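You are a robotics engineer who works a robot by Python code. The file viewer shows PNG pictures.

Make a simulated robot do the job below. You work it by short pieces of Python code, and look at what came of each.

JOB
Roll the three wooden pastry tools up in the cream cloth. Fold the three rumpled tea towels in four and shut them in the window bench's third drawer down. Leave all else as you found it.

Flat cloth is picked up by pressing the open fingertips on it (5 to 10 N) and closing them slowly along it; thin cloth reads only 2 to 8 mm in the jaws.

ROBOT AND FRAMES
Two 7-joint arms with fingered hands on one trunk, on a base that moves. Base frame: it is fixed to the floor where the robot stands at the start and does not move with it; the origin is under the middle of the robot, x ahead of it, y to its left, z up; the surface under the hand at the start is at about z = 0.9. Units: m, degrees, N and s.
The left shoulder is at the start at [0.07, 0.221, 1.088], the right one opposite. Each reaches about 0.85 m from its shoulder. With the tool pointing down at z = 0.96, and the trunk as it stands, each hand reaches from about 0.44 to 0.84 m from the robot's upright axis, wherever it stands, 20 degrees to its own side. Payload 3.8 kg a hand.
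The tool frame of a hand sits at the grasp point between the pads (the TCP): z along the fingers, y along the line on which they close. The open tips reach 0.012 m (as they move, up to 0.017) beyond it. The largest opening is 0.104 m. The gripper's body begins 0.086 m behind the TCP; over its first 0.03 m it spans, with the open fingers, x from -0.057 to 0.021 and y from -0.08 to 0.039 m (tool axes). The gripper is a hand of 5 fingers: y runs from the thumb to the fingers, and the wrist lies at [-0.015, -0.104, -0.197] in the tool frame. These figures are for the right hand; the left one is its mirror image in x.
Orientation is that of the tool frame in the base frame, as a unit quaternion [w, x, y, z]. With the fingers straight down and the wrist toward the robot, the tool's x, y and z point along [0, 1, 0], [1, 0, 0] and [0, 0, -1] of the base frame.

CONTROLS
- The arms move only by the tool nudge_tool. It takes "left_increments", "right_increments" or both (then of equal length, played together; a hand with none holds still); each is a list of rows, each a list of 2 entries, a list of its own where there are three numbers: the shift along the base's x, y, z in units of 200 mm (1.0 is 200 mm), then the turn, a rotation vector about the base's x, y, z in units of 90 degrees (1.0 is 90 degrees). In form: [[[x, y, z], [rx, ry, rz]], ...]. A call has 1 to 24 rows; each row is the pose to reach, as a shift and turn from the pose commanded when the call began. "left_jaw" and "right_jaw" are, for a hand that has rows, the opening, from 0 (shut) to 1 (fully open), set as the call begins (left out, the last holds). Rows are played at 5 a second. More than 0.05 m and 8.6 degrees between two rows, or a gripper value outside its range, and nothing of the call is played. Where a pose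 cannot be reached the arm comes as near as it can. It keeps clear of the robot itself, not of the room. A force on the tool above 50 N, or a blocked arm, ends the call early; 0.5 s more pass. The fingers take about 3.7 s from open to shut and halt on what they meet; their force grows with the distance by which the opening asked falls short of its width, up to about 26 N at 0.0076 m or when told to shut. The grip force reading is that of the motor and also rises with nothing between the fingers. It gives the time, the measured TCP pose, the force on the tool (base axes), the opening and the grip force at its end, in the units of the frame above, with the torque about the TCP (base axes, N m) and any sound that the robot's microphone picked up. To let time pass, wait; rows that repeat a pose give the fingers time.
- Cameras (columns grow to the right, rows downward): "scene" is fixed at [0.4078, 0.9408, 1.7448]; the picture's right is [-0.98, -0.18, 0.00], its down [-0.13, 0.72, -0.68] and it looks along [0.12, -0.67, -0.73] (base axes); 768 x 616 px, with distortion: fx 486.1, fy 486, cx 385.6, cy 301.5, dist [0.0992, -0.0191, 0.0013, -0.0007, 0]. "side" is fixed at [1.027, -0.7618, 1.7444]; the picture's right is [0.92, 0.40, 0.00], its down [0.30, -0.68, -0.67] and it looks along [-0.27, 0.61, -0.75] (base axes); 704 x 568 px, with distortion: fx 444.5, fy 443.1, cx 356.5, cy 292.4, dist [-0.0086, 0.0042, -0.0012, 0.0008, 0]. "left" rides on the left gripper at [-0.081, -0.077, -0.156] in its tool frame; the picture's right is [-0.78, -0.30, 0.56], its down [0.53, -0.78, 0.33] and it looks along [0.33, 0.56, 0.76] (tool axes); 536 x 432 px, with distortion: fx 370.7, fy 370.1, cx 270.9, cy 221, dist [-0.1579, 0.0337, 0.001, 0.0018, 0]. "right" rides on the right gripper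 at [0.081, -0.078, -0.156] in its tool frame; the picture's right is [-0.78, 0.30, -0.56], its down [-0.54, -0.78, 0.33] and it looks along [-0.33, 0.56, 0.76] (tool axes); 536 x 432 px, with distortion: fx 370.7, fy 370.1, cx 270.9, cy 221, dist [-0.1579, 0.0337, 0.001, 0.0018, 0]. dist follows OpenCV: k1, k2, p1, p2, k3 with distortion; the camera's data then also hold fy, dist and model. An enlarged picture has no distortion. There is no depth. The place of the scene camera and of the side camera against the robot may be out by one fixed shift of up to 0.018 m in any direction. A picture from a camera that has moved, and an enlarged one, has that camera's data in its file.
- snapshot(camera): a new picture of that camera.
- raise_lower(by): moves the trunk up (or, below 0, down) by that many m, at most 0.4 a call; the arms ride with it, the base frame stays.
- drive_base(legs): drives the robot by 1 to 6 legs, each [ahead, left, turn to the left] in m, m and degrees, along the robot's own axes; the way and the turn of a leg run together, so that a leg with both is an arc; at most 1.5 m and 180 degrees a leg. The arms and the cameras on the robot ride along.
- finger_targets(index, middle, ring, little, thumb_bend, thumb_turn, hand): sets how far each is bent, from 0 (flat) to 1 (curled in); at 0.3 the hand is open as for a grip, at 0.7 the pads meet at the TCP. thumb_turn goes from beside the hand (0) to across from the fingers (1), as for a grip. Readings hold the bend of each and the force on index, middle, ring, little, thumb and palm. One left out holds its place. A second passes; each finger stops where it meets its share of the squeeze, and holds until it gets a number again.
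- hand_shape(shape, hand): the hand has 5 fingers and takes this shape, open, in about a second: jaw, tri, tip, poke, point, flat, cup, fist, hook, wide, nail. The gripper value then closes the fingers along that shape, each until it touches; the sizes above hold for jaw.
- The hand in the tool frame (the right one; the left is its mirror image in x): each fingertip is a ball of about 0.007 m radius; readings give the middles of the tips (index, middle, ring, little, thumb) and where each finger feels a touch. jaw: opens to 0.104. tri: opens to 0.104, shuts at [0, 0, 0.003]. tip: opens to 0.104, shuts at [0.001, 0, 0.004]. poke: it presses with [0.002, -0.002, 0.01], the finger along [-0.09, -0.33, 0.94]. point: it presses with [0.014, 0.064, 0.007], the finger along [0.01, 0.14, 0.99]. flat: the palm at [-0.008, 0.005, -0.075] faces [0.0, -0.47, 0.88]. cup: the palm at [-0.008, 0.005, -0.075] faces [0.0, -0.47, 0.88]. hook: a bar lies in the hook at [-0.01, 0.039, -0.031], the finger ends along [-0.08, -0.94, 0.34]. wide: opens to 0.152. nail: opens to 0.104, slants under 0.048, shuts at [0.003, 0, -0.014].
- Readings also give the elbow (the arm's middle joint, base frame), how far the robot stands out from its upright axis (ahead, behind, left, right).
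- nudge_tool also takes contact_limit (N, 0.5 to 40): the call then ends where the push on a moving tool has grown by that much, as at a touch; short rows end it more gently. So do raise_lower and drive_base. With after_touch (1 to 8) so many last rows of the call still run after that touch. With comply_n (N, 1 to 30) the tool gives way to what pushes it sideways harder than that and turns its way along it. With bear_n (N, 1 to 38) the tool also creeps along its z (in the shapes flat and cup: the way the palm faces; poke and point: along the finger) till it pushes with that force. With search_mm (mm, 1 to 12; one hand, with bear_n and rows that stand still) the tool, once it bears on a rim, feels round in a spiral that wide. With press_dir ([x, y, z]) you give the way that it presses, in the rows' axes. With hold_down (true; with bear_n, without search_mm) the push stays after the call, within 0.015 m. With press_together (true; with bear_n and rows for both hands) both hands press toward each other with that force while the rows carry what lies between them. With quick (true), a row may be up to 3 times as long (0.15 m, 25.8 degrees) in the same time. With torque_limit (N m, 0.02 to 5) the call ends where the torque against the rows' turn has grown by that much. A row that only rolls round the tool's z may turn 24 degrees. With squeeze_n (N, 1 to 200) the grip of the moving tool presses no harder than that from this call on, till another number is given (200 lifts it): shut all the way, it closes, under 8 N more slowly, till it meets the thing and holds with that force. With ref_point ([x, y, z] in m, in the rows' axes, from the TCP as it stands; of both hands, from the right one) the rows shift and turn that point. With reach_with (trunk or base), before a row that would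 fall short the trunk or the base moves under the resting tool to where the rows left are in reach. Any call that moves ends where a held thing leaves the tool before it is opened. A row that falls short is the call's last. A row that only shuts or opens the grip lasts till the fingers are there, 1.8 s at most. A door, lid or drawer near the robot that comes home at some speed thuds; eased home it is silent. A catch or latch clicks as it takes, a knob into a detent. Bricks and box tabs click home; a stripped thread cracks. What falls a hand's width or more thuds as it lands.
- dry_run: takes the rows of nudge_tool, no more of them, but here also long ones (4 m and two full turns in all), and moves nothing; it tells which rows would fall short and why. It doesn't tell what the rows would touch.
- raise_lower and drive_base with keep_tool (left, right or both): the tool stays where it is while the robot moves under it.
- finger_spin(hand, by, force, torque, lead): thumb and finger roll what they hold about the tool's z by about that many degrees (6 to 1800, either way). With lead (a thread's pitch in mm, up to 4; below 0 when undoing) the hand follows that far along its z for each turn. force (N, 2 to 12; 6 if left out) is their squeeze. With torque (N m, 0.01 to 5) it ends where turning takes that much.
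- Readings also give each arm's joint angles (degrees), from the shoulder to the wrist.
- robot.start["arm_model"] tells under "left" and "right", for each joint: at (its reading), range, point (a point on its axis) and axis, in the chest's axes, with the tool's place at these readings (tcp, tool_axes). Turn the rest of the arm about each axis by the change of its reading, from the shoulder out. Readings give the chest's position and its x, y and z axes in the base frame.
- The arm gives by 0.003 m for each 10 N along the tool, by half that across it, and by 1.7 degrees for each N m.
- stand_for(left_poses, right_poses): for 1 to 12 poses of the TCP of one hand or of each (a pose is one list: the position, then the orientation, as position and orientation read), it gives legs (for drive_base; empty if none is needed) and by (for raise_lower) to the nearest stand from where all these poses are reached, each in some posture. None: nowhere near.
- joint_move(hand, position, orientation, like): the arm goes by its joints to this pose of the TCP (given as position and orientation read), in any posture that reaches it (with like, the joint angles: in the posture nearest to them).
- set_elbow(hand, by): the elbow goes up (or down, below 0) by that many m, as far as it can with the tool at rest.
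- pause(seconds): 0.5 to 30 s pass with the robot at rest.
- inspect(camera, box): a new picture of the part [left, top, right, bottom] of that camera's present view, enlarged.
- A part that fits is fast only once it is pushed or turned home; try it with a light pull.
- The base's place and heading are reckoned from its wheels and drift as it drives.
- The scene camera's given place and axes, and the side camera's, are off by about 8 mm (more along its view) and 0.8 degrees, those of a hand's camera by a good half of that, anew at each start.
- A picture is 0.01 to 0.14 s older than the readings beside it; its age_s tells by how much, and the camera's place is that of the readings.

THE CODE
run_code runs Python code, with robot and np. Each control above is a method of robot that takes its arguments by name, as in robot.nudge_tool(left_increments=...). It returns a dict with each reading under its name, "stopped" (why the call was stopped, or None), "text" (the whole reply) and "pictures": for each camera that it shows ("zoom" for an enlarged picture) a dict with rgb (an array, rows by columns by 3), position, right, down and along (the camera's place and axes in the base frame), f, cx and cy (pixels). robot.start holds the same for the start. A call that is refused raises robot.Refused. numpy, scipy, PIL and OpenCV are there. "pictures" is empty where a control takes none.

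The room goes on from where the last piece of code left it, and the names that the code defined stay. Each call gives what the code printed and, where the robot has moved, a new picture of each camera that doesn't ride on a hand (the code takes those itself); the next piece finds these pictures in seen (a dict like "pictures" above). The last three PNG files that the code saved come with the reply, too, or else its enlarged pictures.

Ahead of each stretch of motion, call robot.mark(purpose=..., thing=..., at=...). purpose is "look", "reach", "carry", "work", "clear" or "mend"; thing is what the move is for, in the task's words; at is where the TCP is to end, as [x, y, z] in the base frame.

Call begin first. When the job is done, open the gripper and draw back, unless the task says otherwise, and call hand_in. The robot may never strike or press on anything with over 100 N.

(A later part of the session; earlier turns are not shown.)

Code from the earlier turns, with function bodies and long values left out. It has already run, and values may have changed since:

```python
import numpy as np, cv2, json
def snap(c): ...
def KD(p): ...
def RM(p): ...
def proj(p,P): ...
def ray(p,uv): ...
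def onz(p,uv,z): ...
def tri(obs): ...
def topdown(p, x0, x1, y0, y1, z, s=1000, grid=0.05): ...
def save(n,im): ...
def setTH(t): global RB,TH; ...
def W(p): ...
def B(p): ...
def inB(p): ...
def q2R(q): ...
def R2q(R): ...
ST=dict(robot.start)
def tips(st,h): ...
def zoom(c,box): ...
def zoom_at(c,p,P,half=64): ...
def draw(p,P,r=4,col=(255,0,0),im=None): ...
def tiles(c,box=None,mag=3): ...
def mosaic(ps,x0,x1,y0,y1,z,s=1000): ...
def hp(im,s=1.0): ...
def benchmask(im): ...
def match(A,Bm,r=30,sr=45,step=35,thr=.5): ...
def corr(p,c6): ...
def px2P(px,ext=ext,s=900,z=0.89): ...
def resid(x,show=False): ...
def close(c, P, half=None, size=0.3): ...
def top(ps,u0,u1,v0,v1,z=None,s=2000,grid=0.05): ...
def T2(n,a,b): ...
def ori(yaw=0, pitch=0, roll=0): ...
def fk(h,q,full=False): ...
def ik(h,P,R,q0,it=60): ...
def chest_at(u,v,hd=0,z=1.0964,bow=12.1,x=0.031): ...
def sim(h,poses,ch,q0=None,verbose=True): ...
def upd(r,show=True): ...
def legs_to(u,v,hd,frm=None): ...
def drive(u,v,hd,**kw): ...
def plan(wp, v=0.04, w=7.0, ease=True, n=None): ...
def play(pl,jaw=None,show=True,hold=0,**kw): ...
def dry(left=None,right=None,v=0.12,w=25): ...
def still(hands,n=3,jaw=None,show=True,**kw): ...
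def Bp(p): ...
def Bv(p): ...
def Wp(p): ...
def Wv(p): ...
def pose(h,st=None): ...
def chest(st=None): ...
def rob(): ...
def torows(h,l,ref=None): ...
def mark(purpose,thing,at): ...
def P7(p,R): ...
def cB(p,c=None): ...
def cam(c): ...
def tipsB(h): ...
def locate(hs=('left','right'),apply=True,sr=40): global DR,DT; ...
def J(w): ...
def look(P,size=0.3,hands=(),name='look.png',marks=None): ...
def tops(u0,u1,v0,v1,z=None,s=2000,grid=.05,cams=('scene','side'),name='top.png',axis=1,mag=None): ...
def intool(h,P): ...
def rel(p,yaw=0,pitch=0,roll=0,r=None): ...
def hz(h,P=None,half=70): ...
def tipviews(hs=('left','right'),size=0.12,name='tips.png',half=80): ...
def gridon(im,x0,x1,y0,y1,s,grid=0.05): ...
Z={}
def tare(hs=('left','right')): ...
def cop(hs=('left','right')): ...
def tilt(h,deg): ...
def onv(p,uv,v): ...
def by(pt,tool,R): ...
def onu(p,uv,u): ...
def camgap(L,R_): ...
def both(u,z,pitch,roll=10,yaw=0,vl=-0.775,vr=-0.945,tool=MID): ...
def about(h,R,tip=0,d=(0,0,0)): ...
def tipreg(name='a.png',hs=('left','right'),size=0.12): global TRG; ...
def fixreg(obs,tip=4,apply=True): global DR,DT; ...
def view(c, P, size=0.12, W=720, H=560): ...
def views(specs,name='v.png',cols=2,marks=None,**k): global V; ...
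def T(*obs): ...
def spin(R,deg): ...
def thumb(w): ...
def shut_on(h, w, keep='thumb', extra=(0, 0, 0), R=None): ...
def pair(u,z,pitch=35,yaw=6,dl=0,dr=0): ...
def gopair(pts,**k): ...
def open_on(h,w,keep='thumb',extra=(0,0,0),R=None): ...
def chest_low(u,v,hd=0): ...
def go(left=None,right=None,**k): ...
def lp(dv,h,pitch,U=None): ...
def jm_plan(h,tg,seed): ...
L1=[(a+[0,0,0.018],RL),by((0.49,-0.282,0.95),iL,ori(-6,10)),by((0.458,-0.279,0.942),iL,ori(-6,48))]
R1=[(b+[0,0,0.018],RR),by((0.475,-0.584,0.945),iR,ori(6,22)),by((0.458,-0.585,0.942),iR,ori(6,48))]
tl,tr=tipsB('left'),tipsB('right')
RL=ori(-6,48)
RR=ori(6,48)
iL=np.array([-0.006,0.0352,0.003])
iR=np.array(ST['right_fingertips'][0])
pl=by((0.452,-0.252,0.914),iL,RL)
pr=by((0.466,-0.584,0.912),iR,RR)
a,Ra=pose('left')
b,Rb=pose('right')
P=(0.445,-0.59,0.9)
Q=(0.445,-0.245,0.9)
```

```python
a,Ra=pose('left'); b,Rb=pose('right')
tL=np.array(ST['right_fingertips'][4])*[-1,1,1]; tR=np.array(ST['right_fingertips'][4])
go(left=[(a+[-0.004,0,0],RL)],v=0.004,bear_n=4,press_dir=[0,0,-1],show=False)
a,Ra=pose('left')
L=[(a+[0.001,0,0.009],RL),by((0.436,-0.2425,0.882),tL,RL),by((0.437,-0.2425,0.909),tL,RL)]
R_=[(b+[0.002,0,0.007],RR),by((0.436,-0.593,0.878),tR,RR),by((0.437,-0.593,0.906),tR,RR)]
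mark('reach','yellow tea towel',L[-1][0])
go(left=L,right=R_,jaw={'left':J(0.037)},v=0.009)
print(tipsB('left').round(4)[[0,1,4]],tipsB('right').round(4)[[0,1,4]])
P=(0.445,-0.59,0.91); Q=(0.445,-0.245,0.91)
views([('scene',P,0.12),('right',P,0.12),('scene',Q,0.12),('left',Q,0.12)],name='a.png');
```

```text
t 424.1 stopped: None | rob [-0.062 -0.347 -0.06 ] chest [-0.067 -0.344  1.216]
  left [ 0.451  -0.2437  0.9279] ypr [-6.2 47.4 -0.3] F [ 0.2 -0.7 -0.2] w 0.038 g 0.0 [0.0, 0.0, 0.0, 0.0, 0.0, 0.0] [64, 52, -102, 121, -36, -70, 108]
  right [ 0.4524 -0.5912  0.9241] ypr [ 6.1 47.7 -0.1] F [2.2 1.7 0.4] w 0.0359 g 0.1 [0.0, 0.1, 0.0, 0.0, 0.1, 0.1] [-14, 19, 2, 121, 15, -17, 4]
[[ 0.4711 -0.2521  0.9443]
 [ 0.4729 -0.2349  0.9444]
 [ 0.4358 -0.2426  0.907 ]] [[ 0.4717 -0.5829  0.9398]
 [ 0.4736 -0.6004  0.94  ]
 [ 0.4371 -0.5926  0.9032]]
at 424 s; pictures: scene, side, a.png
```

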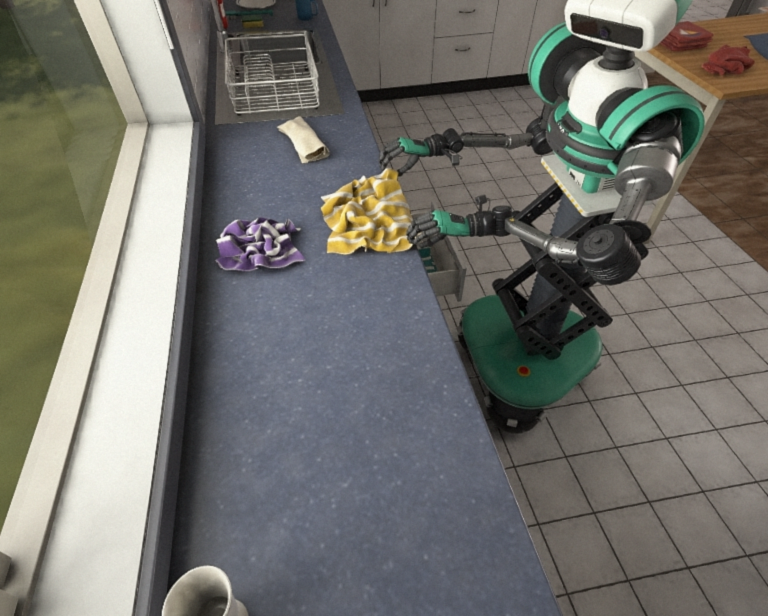

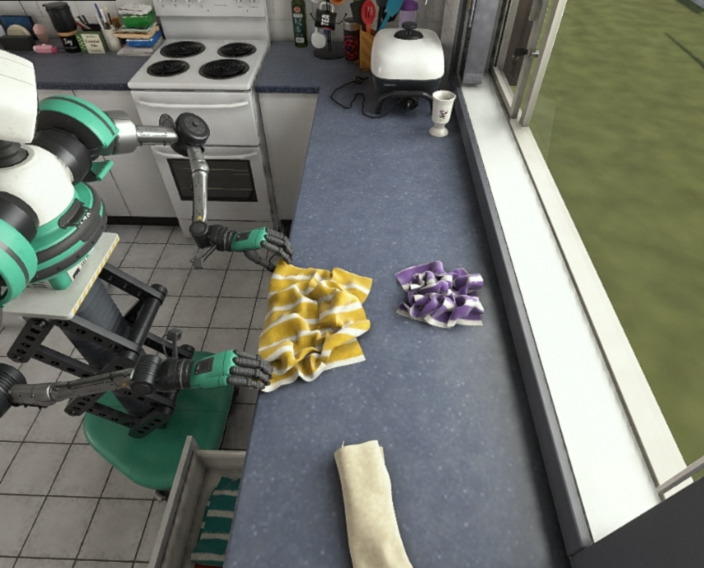

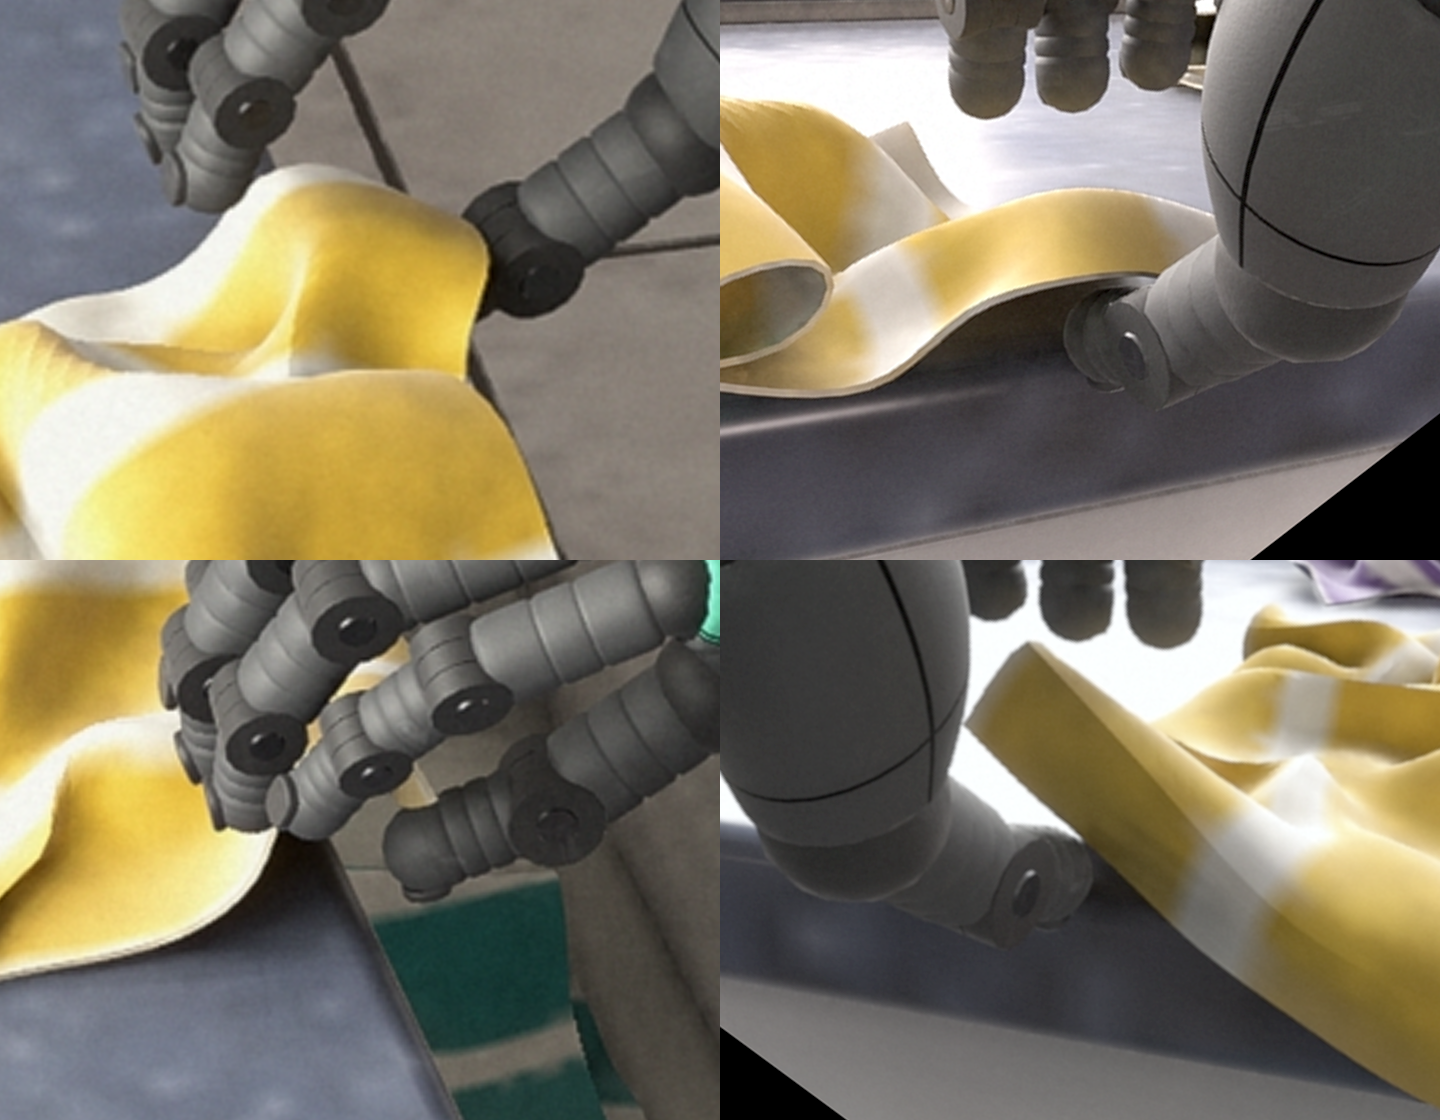

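```python
Q=(0.445,-0.245,0.915)
t=tipsB('left')
views([('scene',Q,0.10),('left',Q,0.10),('side',Q,0.10),('right',Q,0.14)],name='a.png',marks=[t[4],t[0],t[1]]);
```

```text
at 424 s; pictures: a.png
```

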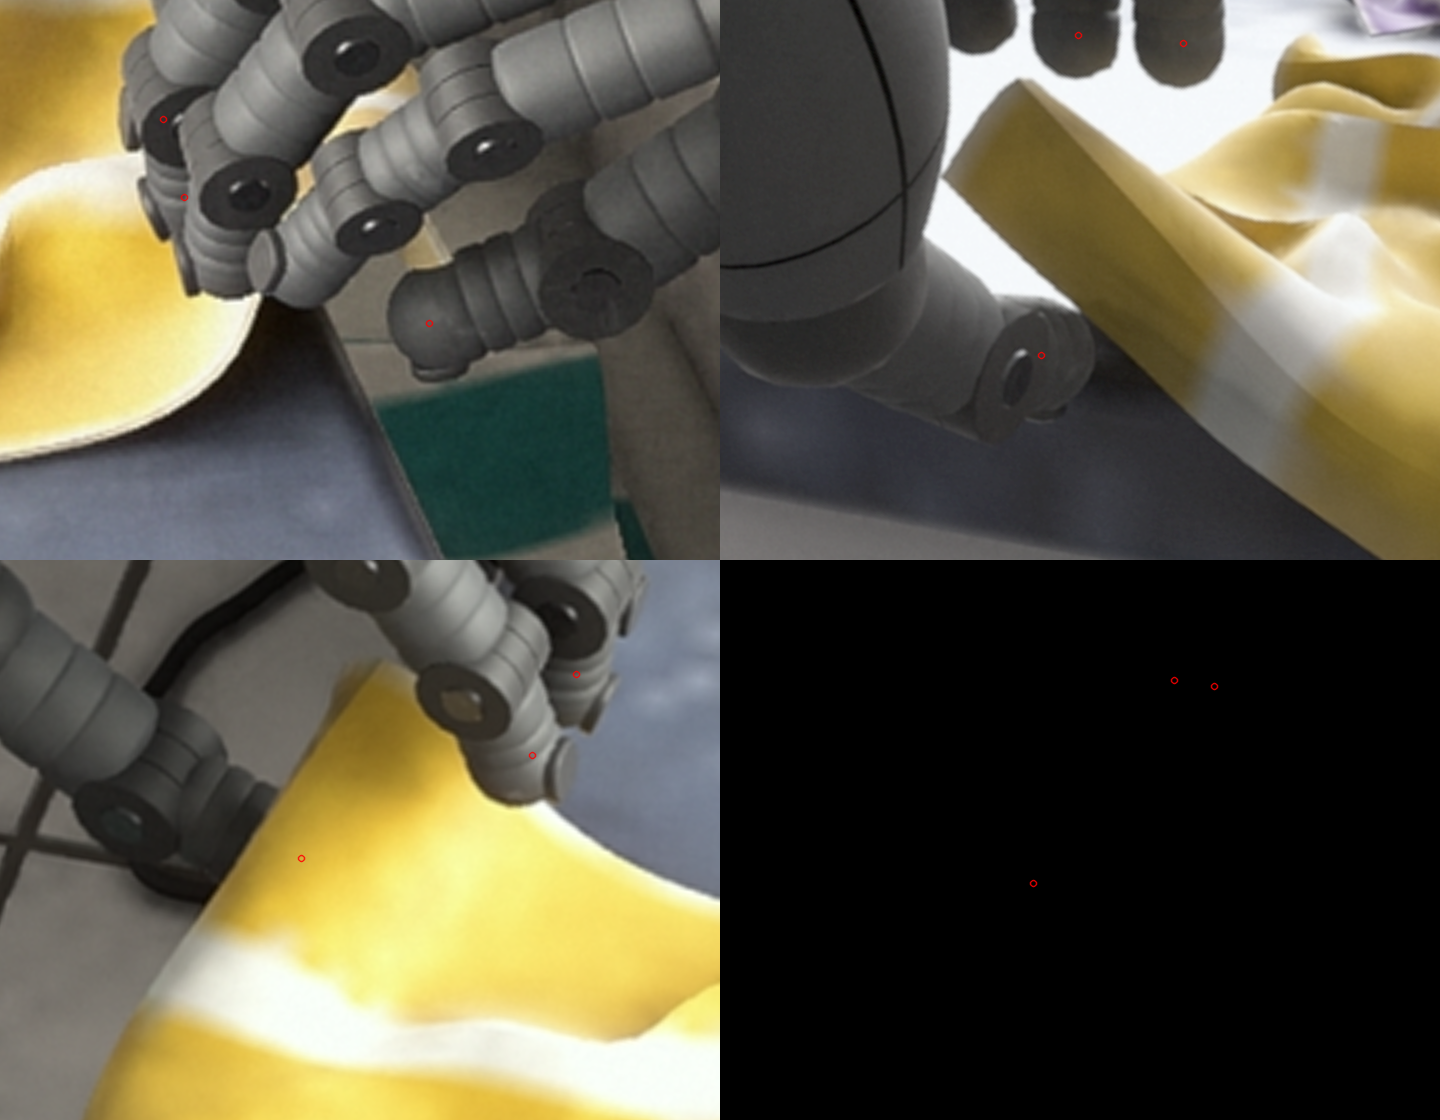

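```python
tL=np.array(ST['left_fingertips'][4])
L=[by((0.437,-0.236,0.912),tL,RL),by((0.446,-0.238,0.9145),tL,RL),by((0.448,-0.243,0.915),tL,RL)]
go(left=L,v=0.007)
l=shut_on('left',ST['left_width'],extra=(0,0,0.001)); r=shut_on('right',ST['right_width'],extra=(0.002,0,0.004))
go(left=[l],right=[r],jaw={'left':0,'right':0},n=7,ease=False,hold=2,squeeze_n=20)
P=(0.445,-0.59,0.91); Q=(0.45,-0.245,0.915)
views([('scene',P,0.12),('right',P,0.12),('scene',Q,0.12),('left',Q,0.12)],name='a.png');
```

```text
t 425.8 stopped: None | rob [-0.062 -0.347 -0.06 ] chest [-0.067 -0.344  1.216]
  left [ 0.4638 -0.2436  0.936 ] ypr [-5.9 48.3  0.2] F [-0.1 -0.4 -0.1] w 0.0378 g 0.1 [0.0, 0.1, 0.0, 0.0, 0.1, 0.1] [66, 51, -102, 120, -35, -70, 108]
  right [ 0.4527 -0.5913  0.9245] ypr [ 6.1 47.7 -0.1] F [2.2 1.6 0.4] w 0.0359 g 0.1 [0.1, 0.0, 0.0, 0.0, 0.1, 0.0] [-14, 19, 2, 121, 15, -17, 4]
t 428.1 stopped: None | rob [-0.062 -0.347 -0.06 ] chest [-0.067 -0.344  1.216]
  left [ 0.4504 -0.2429  0.9219] ypr [-5.9 48.3  0.2] F [ 0.1 -0.7  0.1] w 0.0 g 19.7 [0.0, 0.0, 0.0, 0.1, 0.1, 0.1] [64, 51, -103, 120, -38, -71, 109]
  right [ 0.4418 -0.593   0.9144] ypr [ 6.  47.7 -0. ] F [2.2 1.4 0.6] w 0.0 g 20.2 [0.0, 0.0, 0.0, 0.1, 0.1, 0.1] [-16, 19, 3, 121, 15, -15, 4]
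at 429 s; pictures: scene, side, a.png
```

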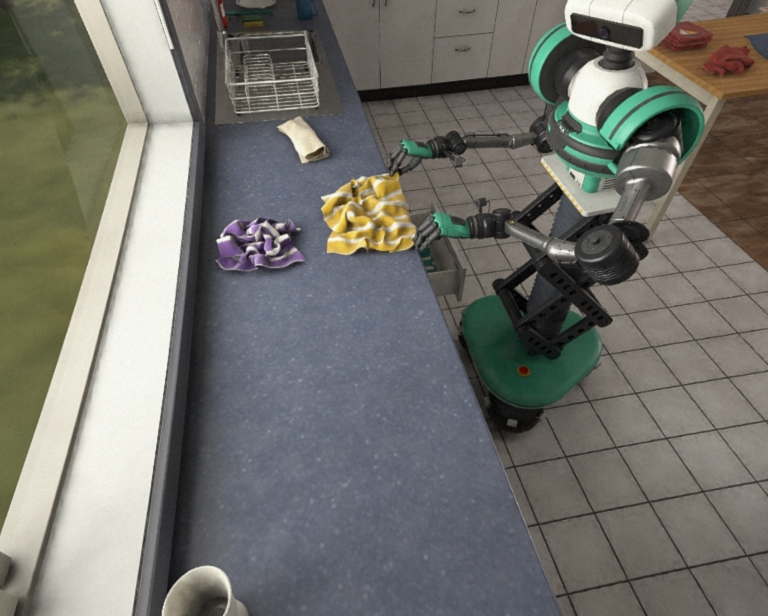

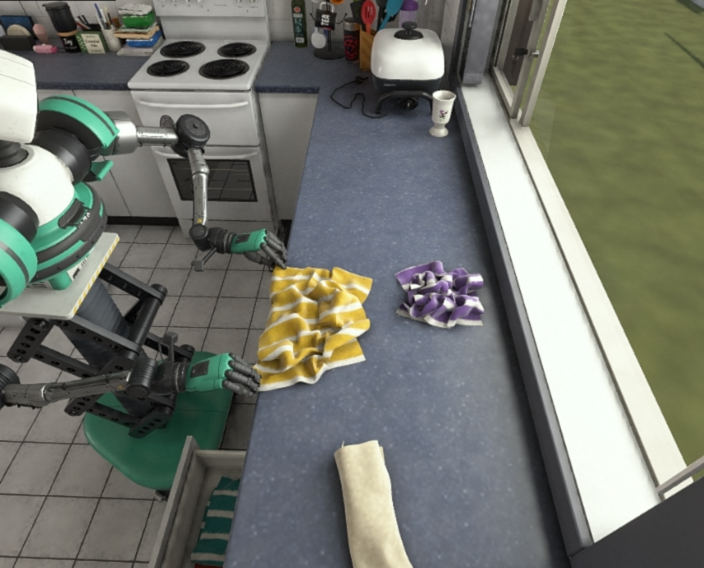

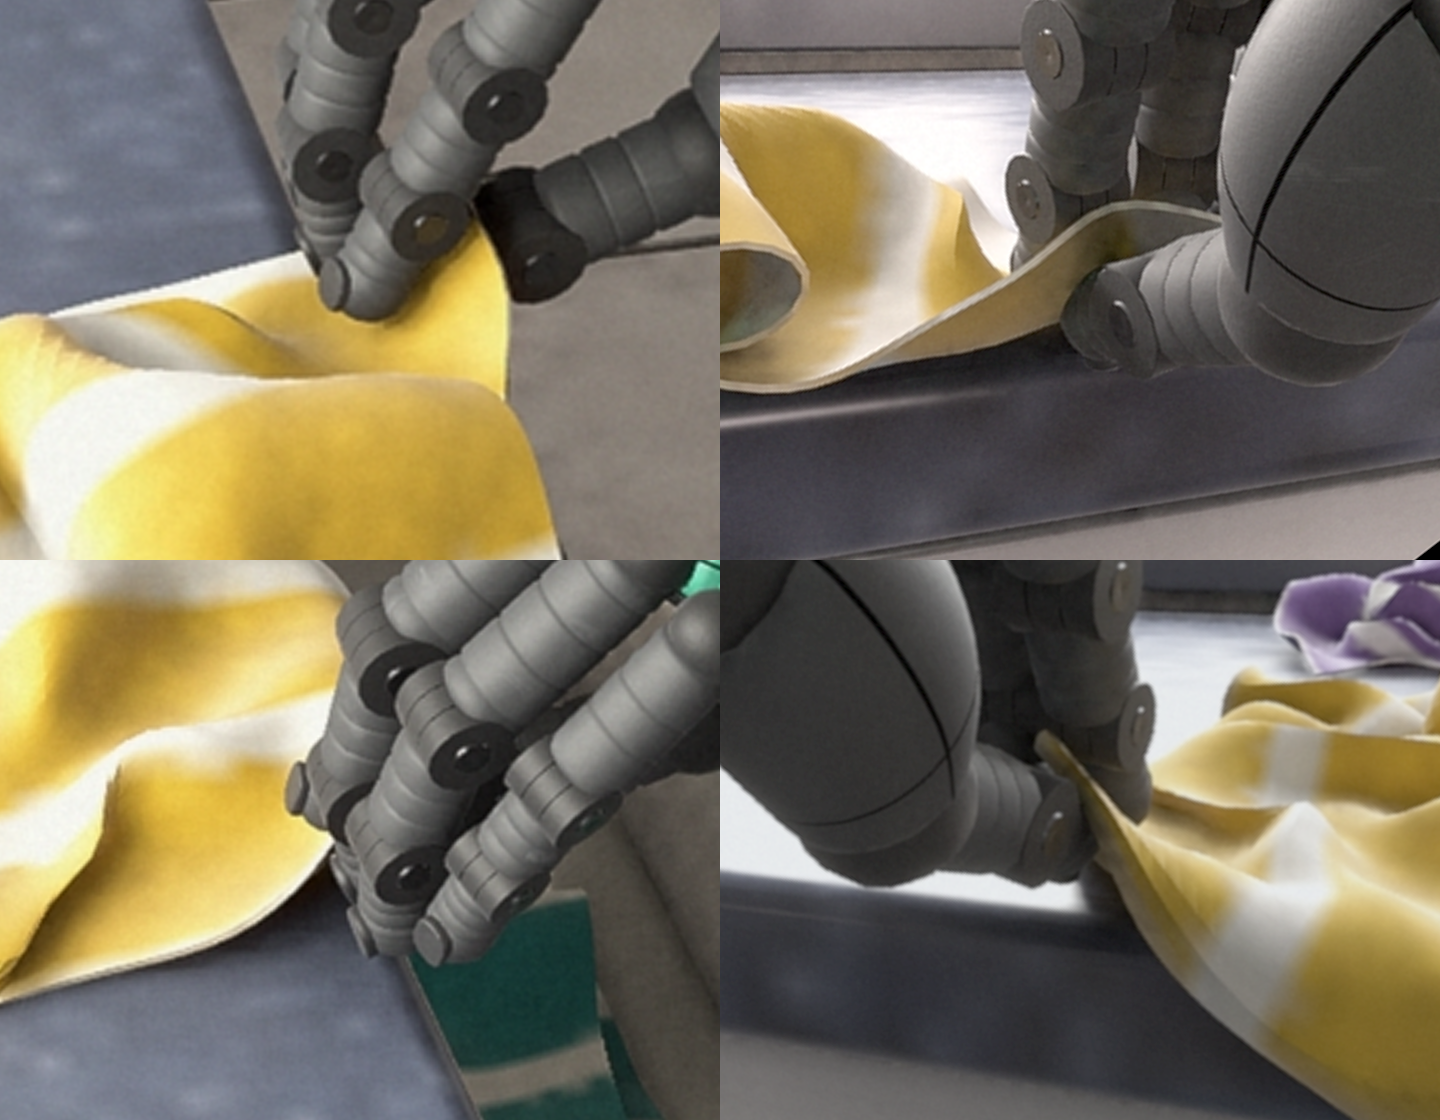

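```python
a,_=pose('left'); b,_=pose('right')
vl,vr=-0.227+0.204,-0.227-0.204
L=[([0.462,-0.235,0.96],ori(-6,46)),([0.50,-0.19,1.08],ori(-6,40)),([0.50,-0.12,1.20],ori(-6,36)),([0.49,vl,1.25],ori(-6,35))]
R_=[([0.456,-0.593,0.955],ori(6,46)),([0.50,-0.575,1.08],ori(6,40)),([0.50,-0.52,1.20],ori(6,36)),([0.49,vr,1.25],ori(6,35))]
r=dry(left=L,right=R_)
if 'every row' in r['text']:
    mark('carry','yellow tea towel',L[-1][0])
    go(left=L,right=R_,v=0.03)
    P=(0.49,-0.227,1.09)
    views([('scene',P,0.7),('side',P,0.7),('left',pose('left')[0]+[0,-0.03,-0.02],0.2),('right',pose('right')[0]+[0,0.03,-0.02],0.2)],name='a.png');
```

```text
dry: every row is in reach
left fingertips at the last pose, as now bent (base frame): [[0.485, 0.151, 1.249], [0.475, 0.167, 1.248], [0.471, 0.183, 1.25], [0.462, 0.196, 1.261], [0.474, 0.156, 1.245]]
right fingertips at the last pose, as now bent (base frame): [[0.625, -0.218, 1.248], [0.63, -0.234, 1.246], [0.639, -0.25, 1.25], [0.64, -0.265, 1.261], [0.62, -0.227, 1.243]]
t 432.8 stopped: None | rob [-0.062 -0.347 -0.06 ] chest [-0.067 -0.344  1.215]
  left [ 0.4902 -0.0226  1.2505] ypr [-6.1 35.2  0.2] F [ 0.3 -0.8 -0.3] w 0.0 g 20.2 [0.0, 0.0, 0.0, 0.0, 0.0, 0.0] [108, 85, -80, 117, 64, -48, 38]
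  right [ 0.4898 -0.4313  1.2501] ypr [ 6.3 35.   0.2] F [1.6 1.2 0.2] w 0.0 g 19.8 [0.0, 0.0, 0.1, 0.0, 0.0, 0.0] [59, 13, -25, 120, 10, -96, 27]
at 434 s; pictures: scene, side, a.png
```

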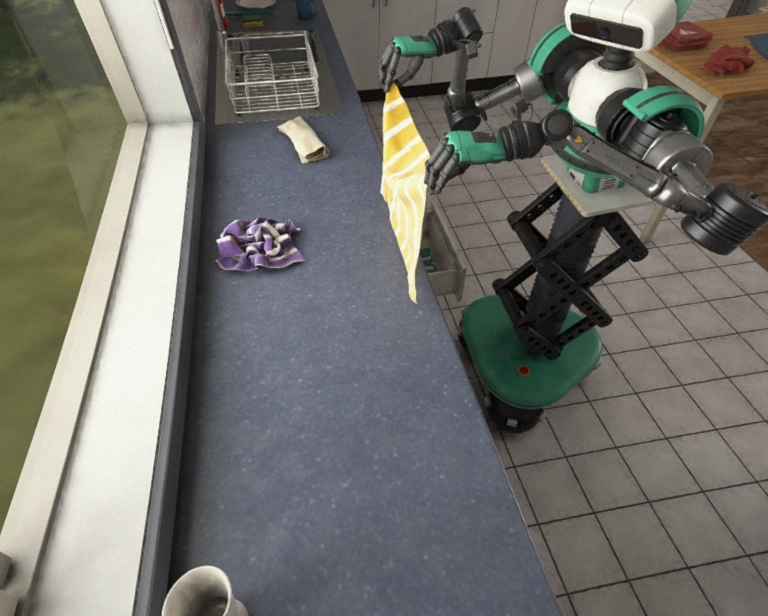

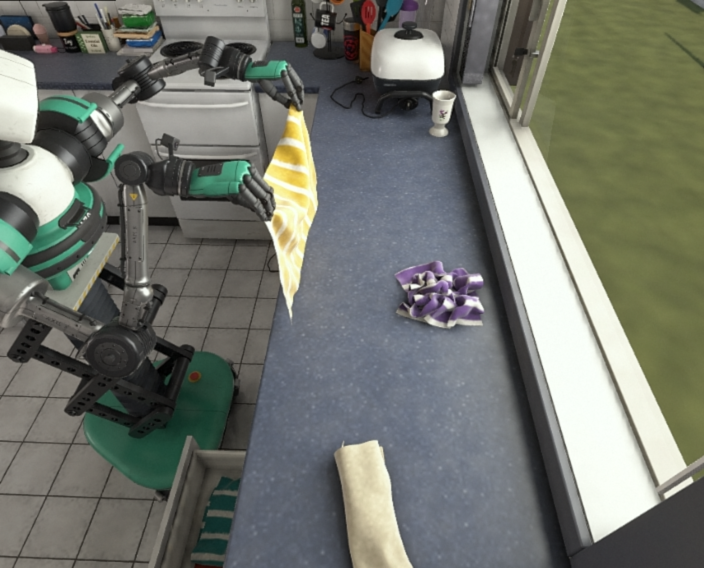

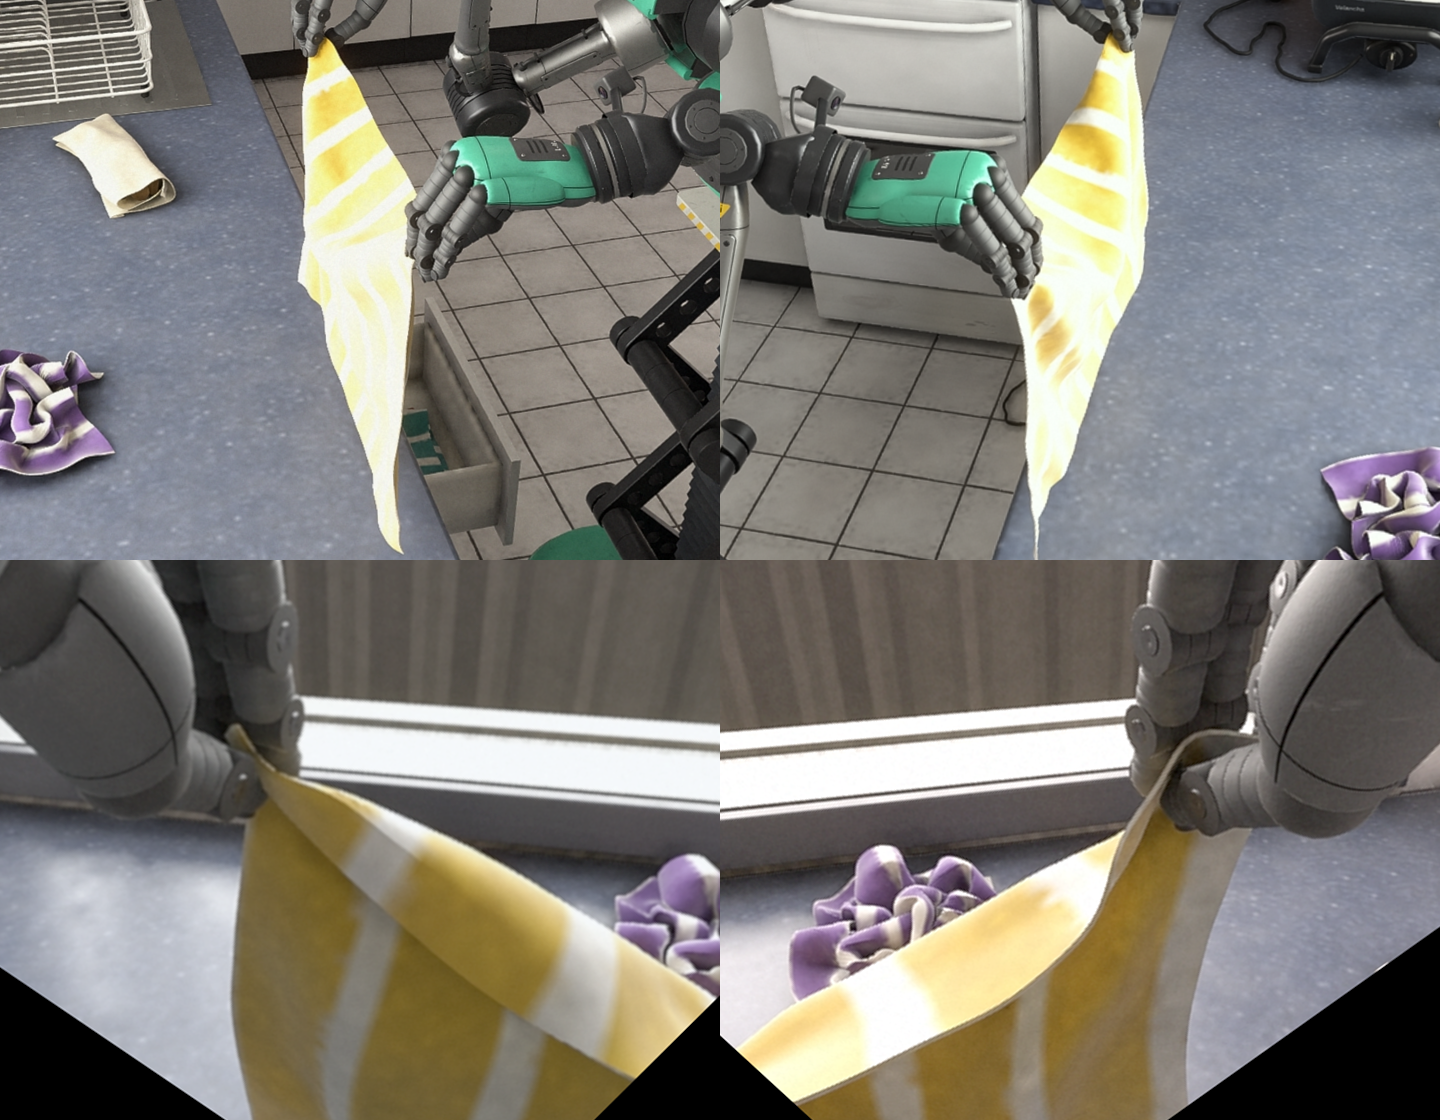

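```python
tare()
vl,vr=-0.227+0.213,-0.227-0.213
gopair([pair(0.50,1.243)],v=0.01)
for h in('left','right'): print(h,(Bv(ST[h+'_ft_force'])-Z[h][0]).round(2))
P=(0.49,-0.227,1.09)
views([('scene',P,0.6),('side',P,0.6),('left',pose('left')[0]+[0,-0.05,-0.02],0.22),('right',pose('right')[0]+[0,0.05,-0.02],0.22)],name='a.png');
```

```text
t 435.3 stopped: None | rob [-0.062 -0.347 -0.06 ] chest [-0.067 -0.343  1.215]
  left [ 0.5002 -0.0134  1.2428] ypr [-5.9 34.8 -0.1] F [ 0.2 -0.5 -0.2] w 0.0 g 20.6 [0.1, 0.0, 0.0, 0.1, 0.0, 0.0] [107, 84, -80, 115, 64, -46, 36]
  right [ 0.5004 -0.44    1.2433] ypr [ 5.8 35.1  0.2] F [1.6 1.4 0.2] w 0.0 g 19.9 [0.1, 0.0, 0.0, 0.2, 0.0, 0.0] [58, 14, -24, 119, 10, -93, 26]
left [-0.11  0.26  0.1 ]
right [0.07 0.19 0.  ]
at 436 s; pictures: scene, side, a.png
```

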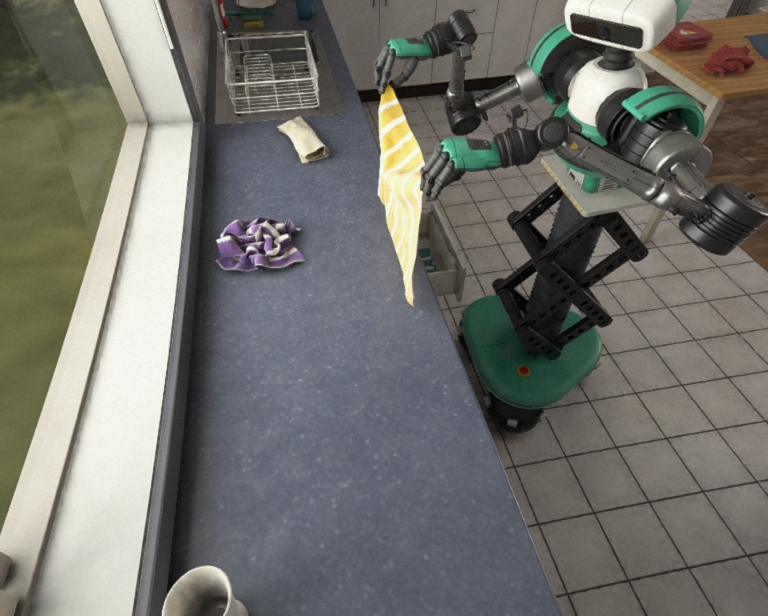

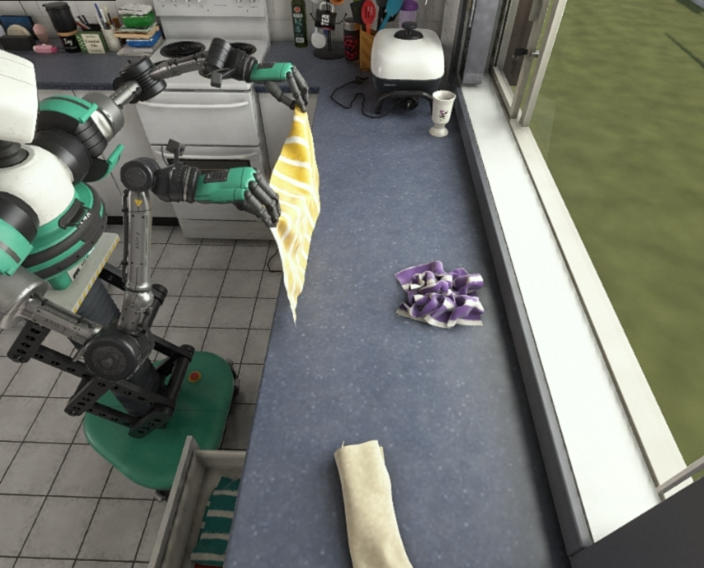

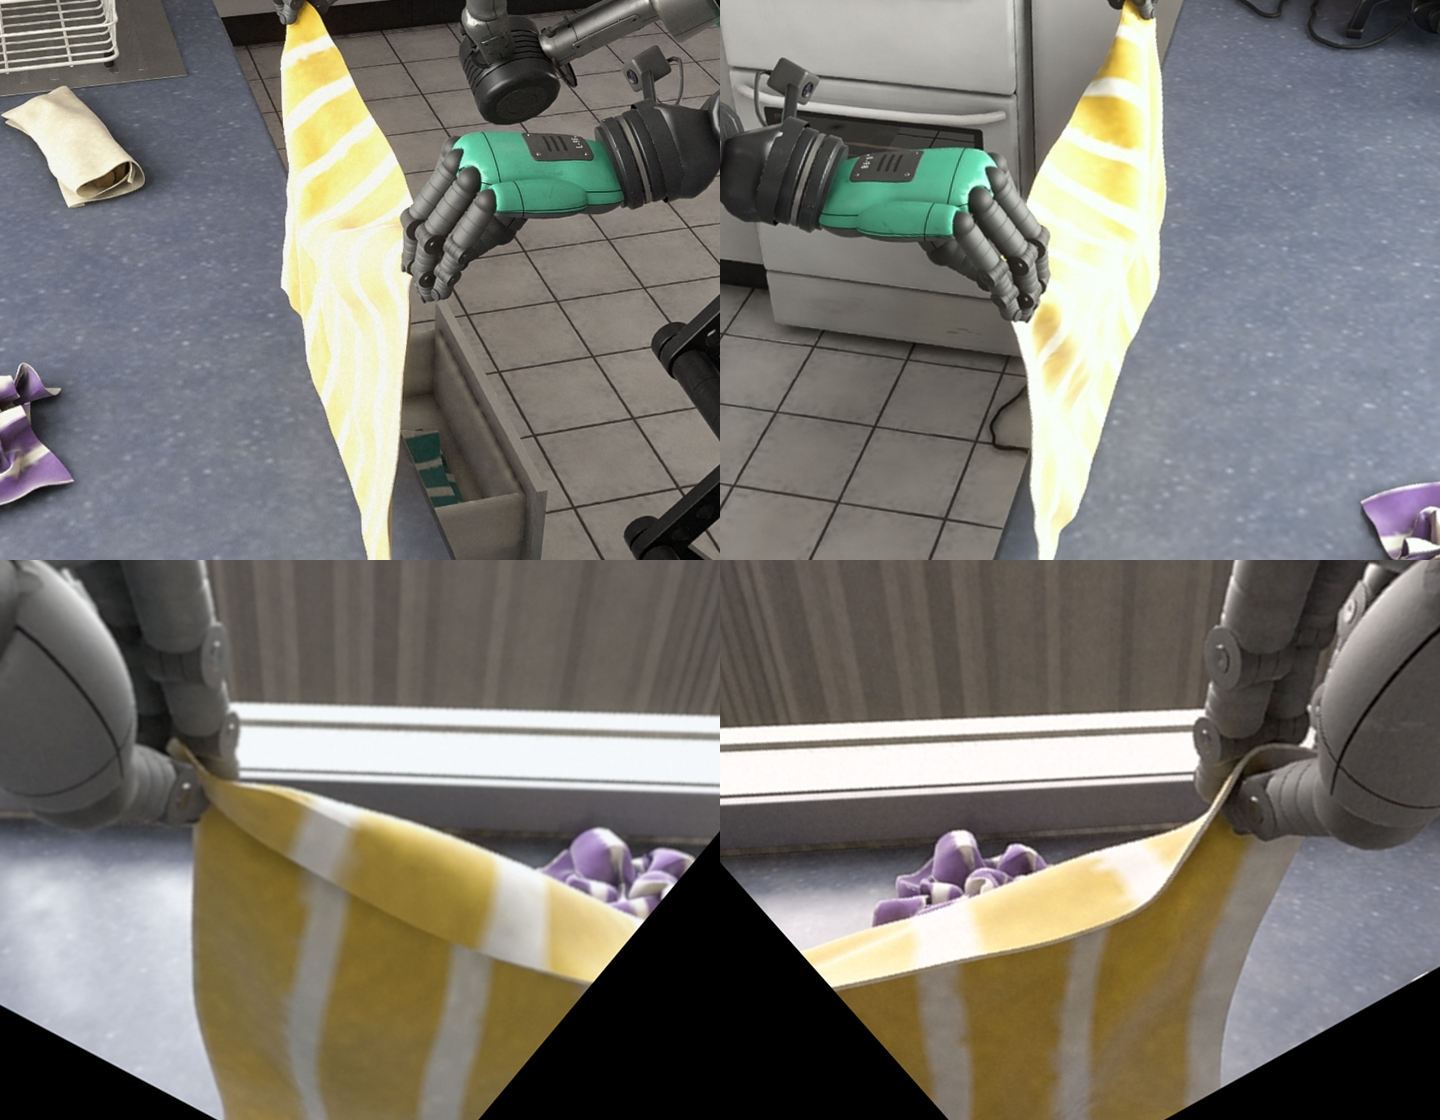

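```python
vl,vr=-0.227+0.216,-0.227-0.216
pts=[pair(0.505,1.232),pair(0.55,1.18),pair(0.65,1.10,32),pair(0.755,1.045,28)]
L_,R_=zip(*pts); r=dry(left=list(L_),right=list(R_))
if 'every row' in r['text']:
    mark('work','yellow tea towel',pts[-1][0][0])
    gopair(pts,v=0.03)
    tops(0.44,0.86,-0.56,0.10,s=1300,name='b.png');
    P=(0.62,-0.227,0.95)
    views([('scene',P,0.55),('side',P,0.55)],name='a.png');
```

```text
dry: every row is in reach
left fingertips at the last pose, as now bent (base frame): [[0.727, 0.257, 1.043], [0.718, 0.272, 1.042], [0.714, 0.289, 1.045], [0.706, 0.302, 1.057], [0.717, 0.262, 1.041]]
right fingertips at the last pose, as now bent (base frame): [[0.876, -0.133, 1.042], [0.882, -0.149, 1.041], [0.89, -0.165, 1.044], [0.893, -0.179, 1.056], [0.87, -0.143, 1.038]]
t 440.2 stopped: None | rob [-0.062 -0.347 -0.06 ] chest [-0.067 -0.344  1.216]
  left [ 0.7551 -0.012   1.0455] ypr [-5.9 28.   0.3] F [-0.2 -0.9 -0.1] w 0.0 g 19.8 [0.0, 0.1, 0.0, 0.0, 0.0, 0.1] [88, 27, -81, 26, 99, -24, -18]
  right [ 0.755  -0.4422  1.0444] ypr [ 6.  27.9  0.1] F [1.2 0.7 0. ] w 0.0 g 19.5 [0.1, 0.0, 0.0, 0.0, 0.0, 0.1] [75, 2, -36, 35, 17, -36, 20]
at 441 s; pictures: scene, side, b.png, a.png
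```

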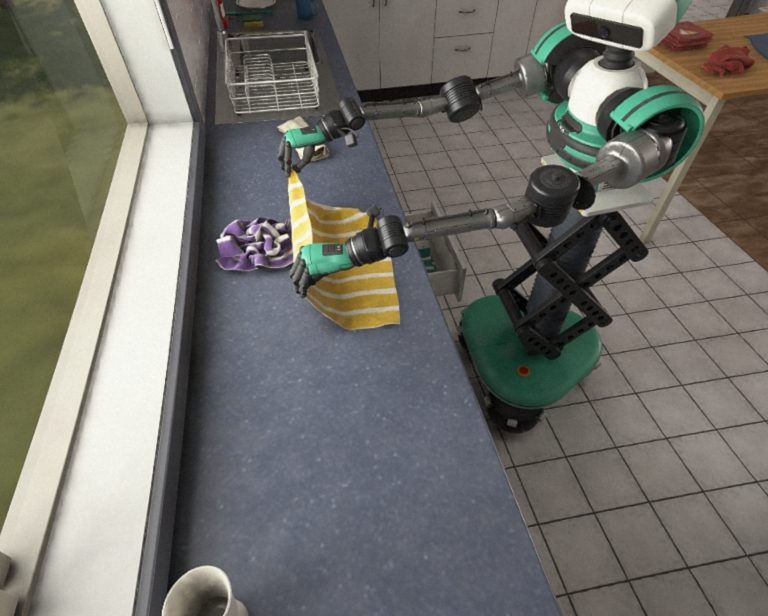

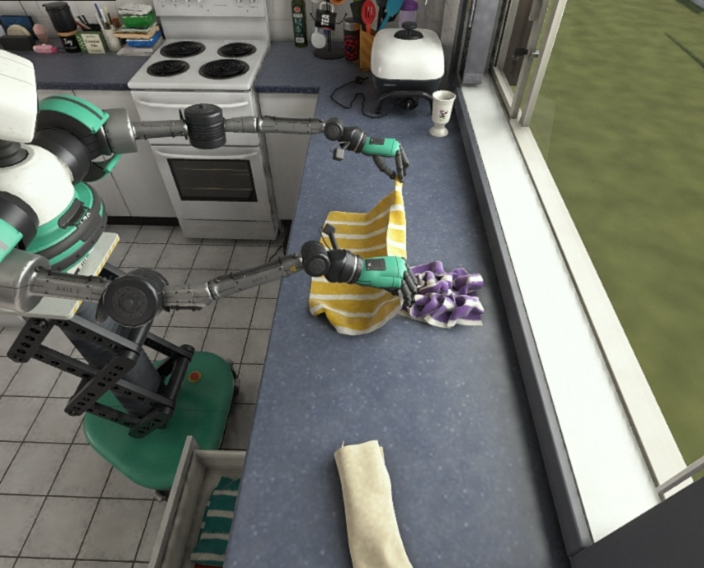

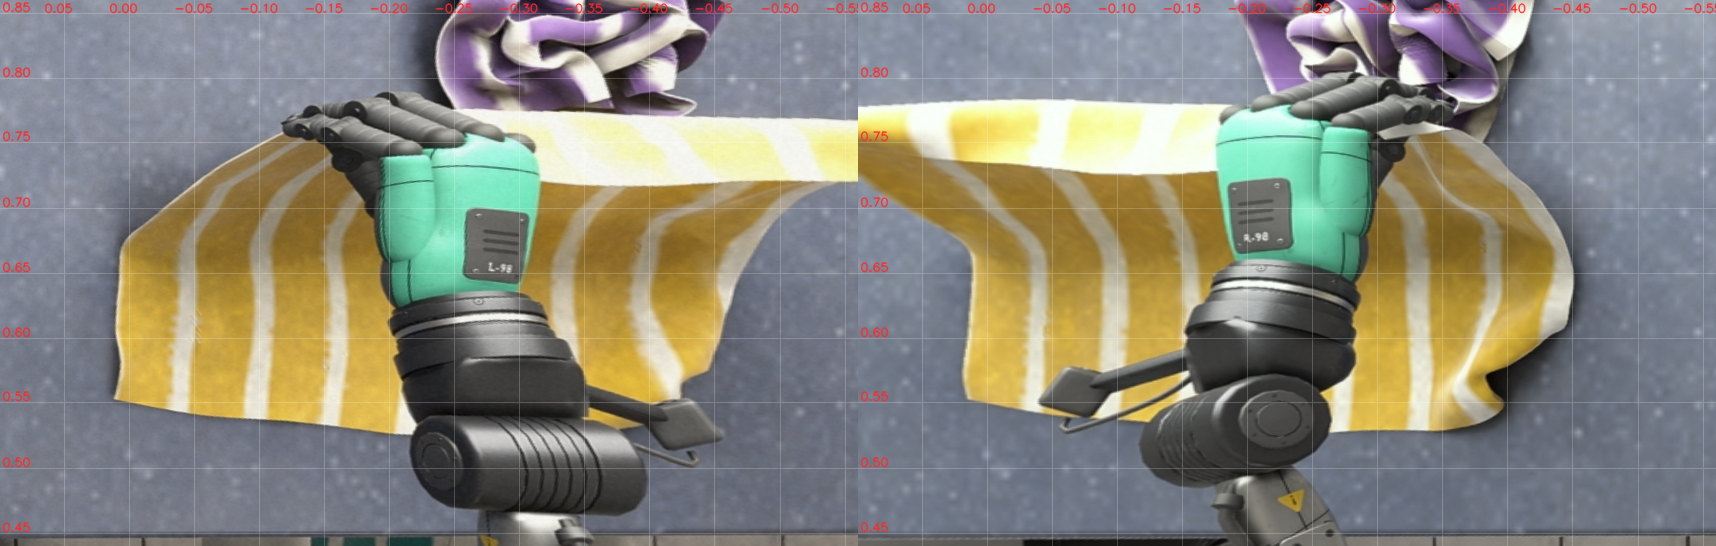

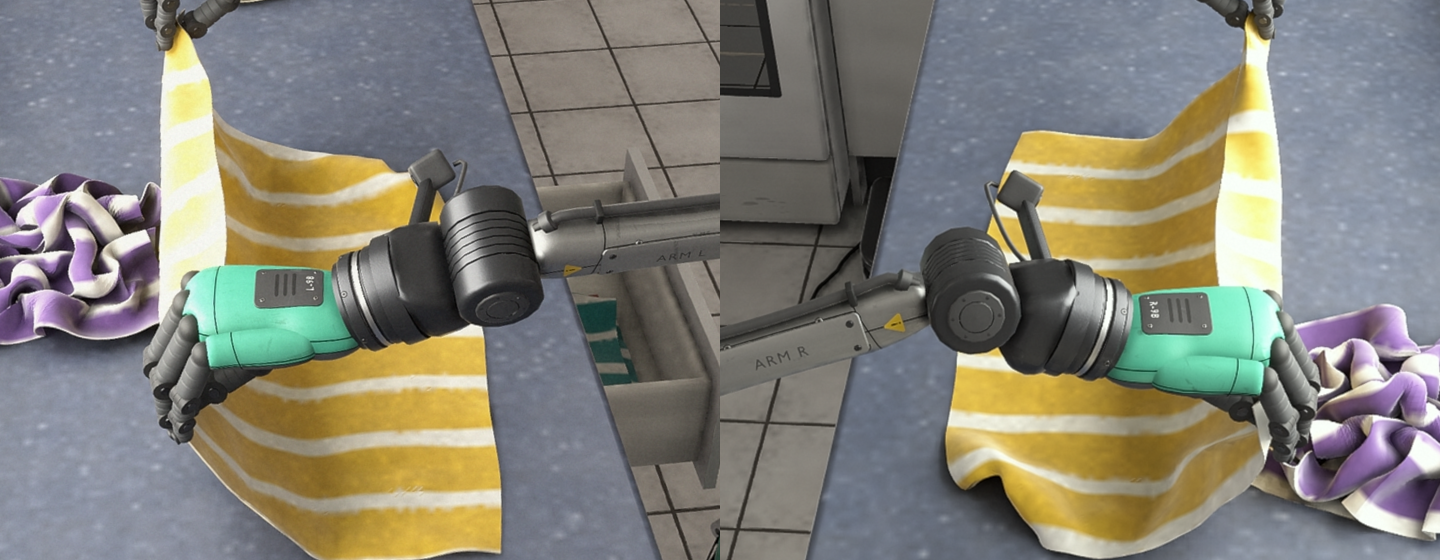

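```python
pts=[pair(0.63,1.16,33),pair(0.51,1.24,40),pair(0.42,1.245,52),pair(0.395,1.215,54),pair(0.395,1.175,52)]
L_,R_=zip(*pts); r=dry(left=list(L_),right=list(R_))
if 'every row' in r['text']:
    mark('mend','yellow tea towel',pts[-1][0][0])
    gopair(pts,v=0.035)
    P=(0.42,-0.227,0.98)
    views([('scene',P,0.55),('side',P,0.55),('scene',(0.42,-0.44,0.9),0.2),('side',(0.42,-0.44,0.9),0.2)],name='a.png');
```

```text
dry: right hand would fall short: row 5 (row 5: joint 4 at its end (1 is at the shoulder); short by 0.048 m and 1.0 degrees; the last pose is in reach with the trunk moved by 0.1 m; with reach_with the robot looks for a place from which the rows are in reach)
left fingertips at the last pose, as now bent (base frame): [[0.391, 0.128, 1.175], [0.382, 0.144, 1.172], [0.378, 0.16, 1.175], [0.366, 0.172, 1.183], [0.383, 0.133, 1.169]]
right fingertips at the last pose, as now bent (base frame): [[0.541, -0.264, 1.174], [0.547, -0.279, 1.172], [0.554, -0.296, 1.175], [0.553, -0.312, 1.184], [0.537, -0.272, 1.167]]
at 441 s; pictures: scene, side
```

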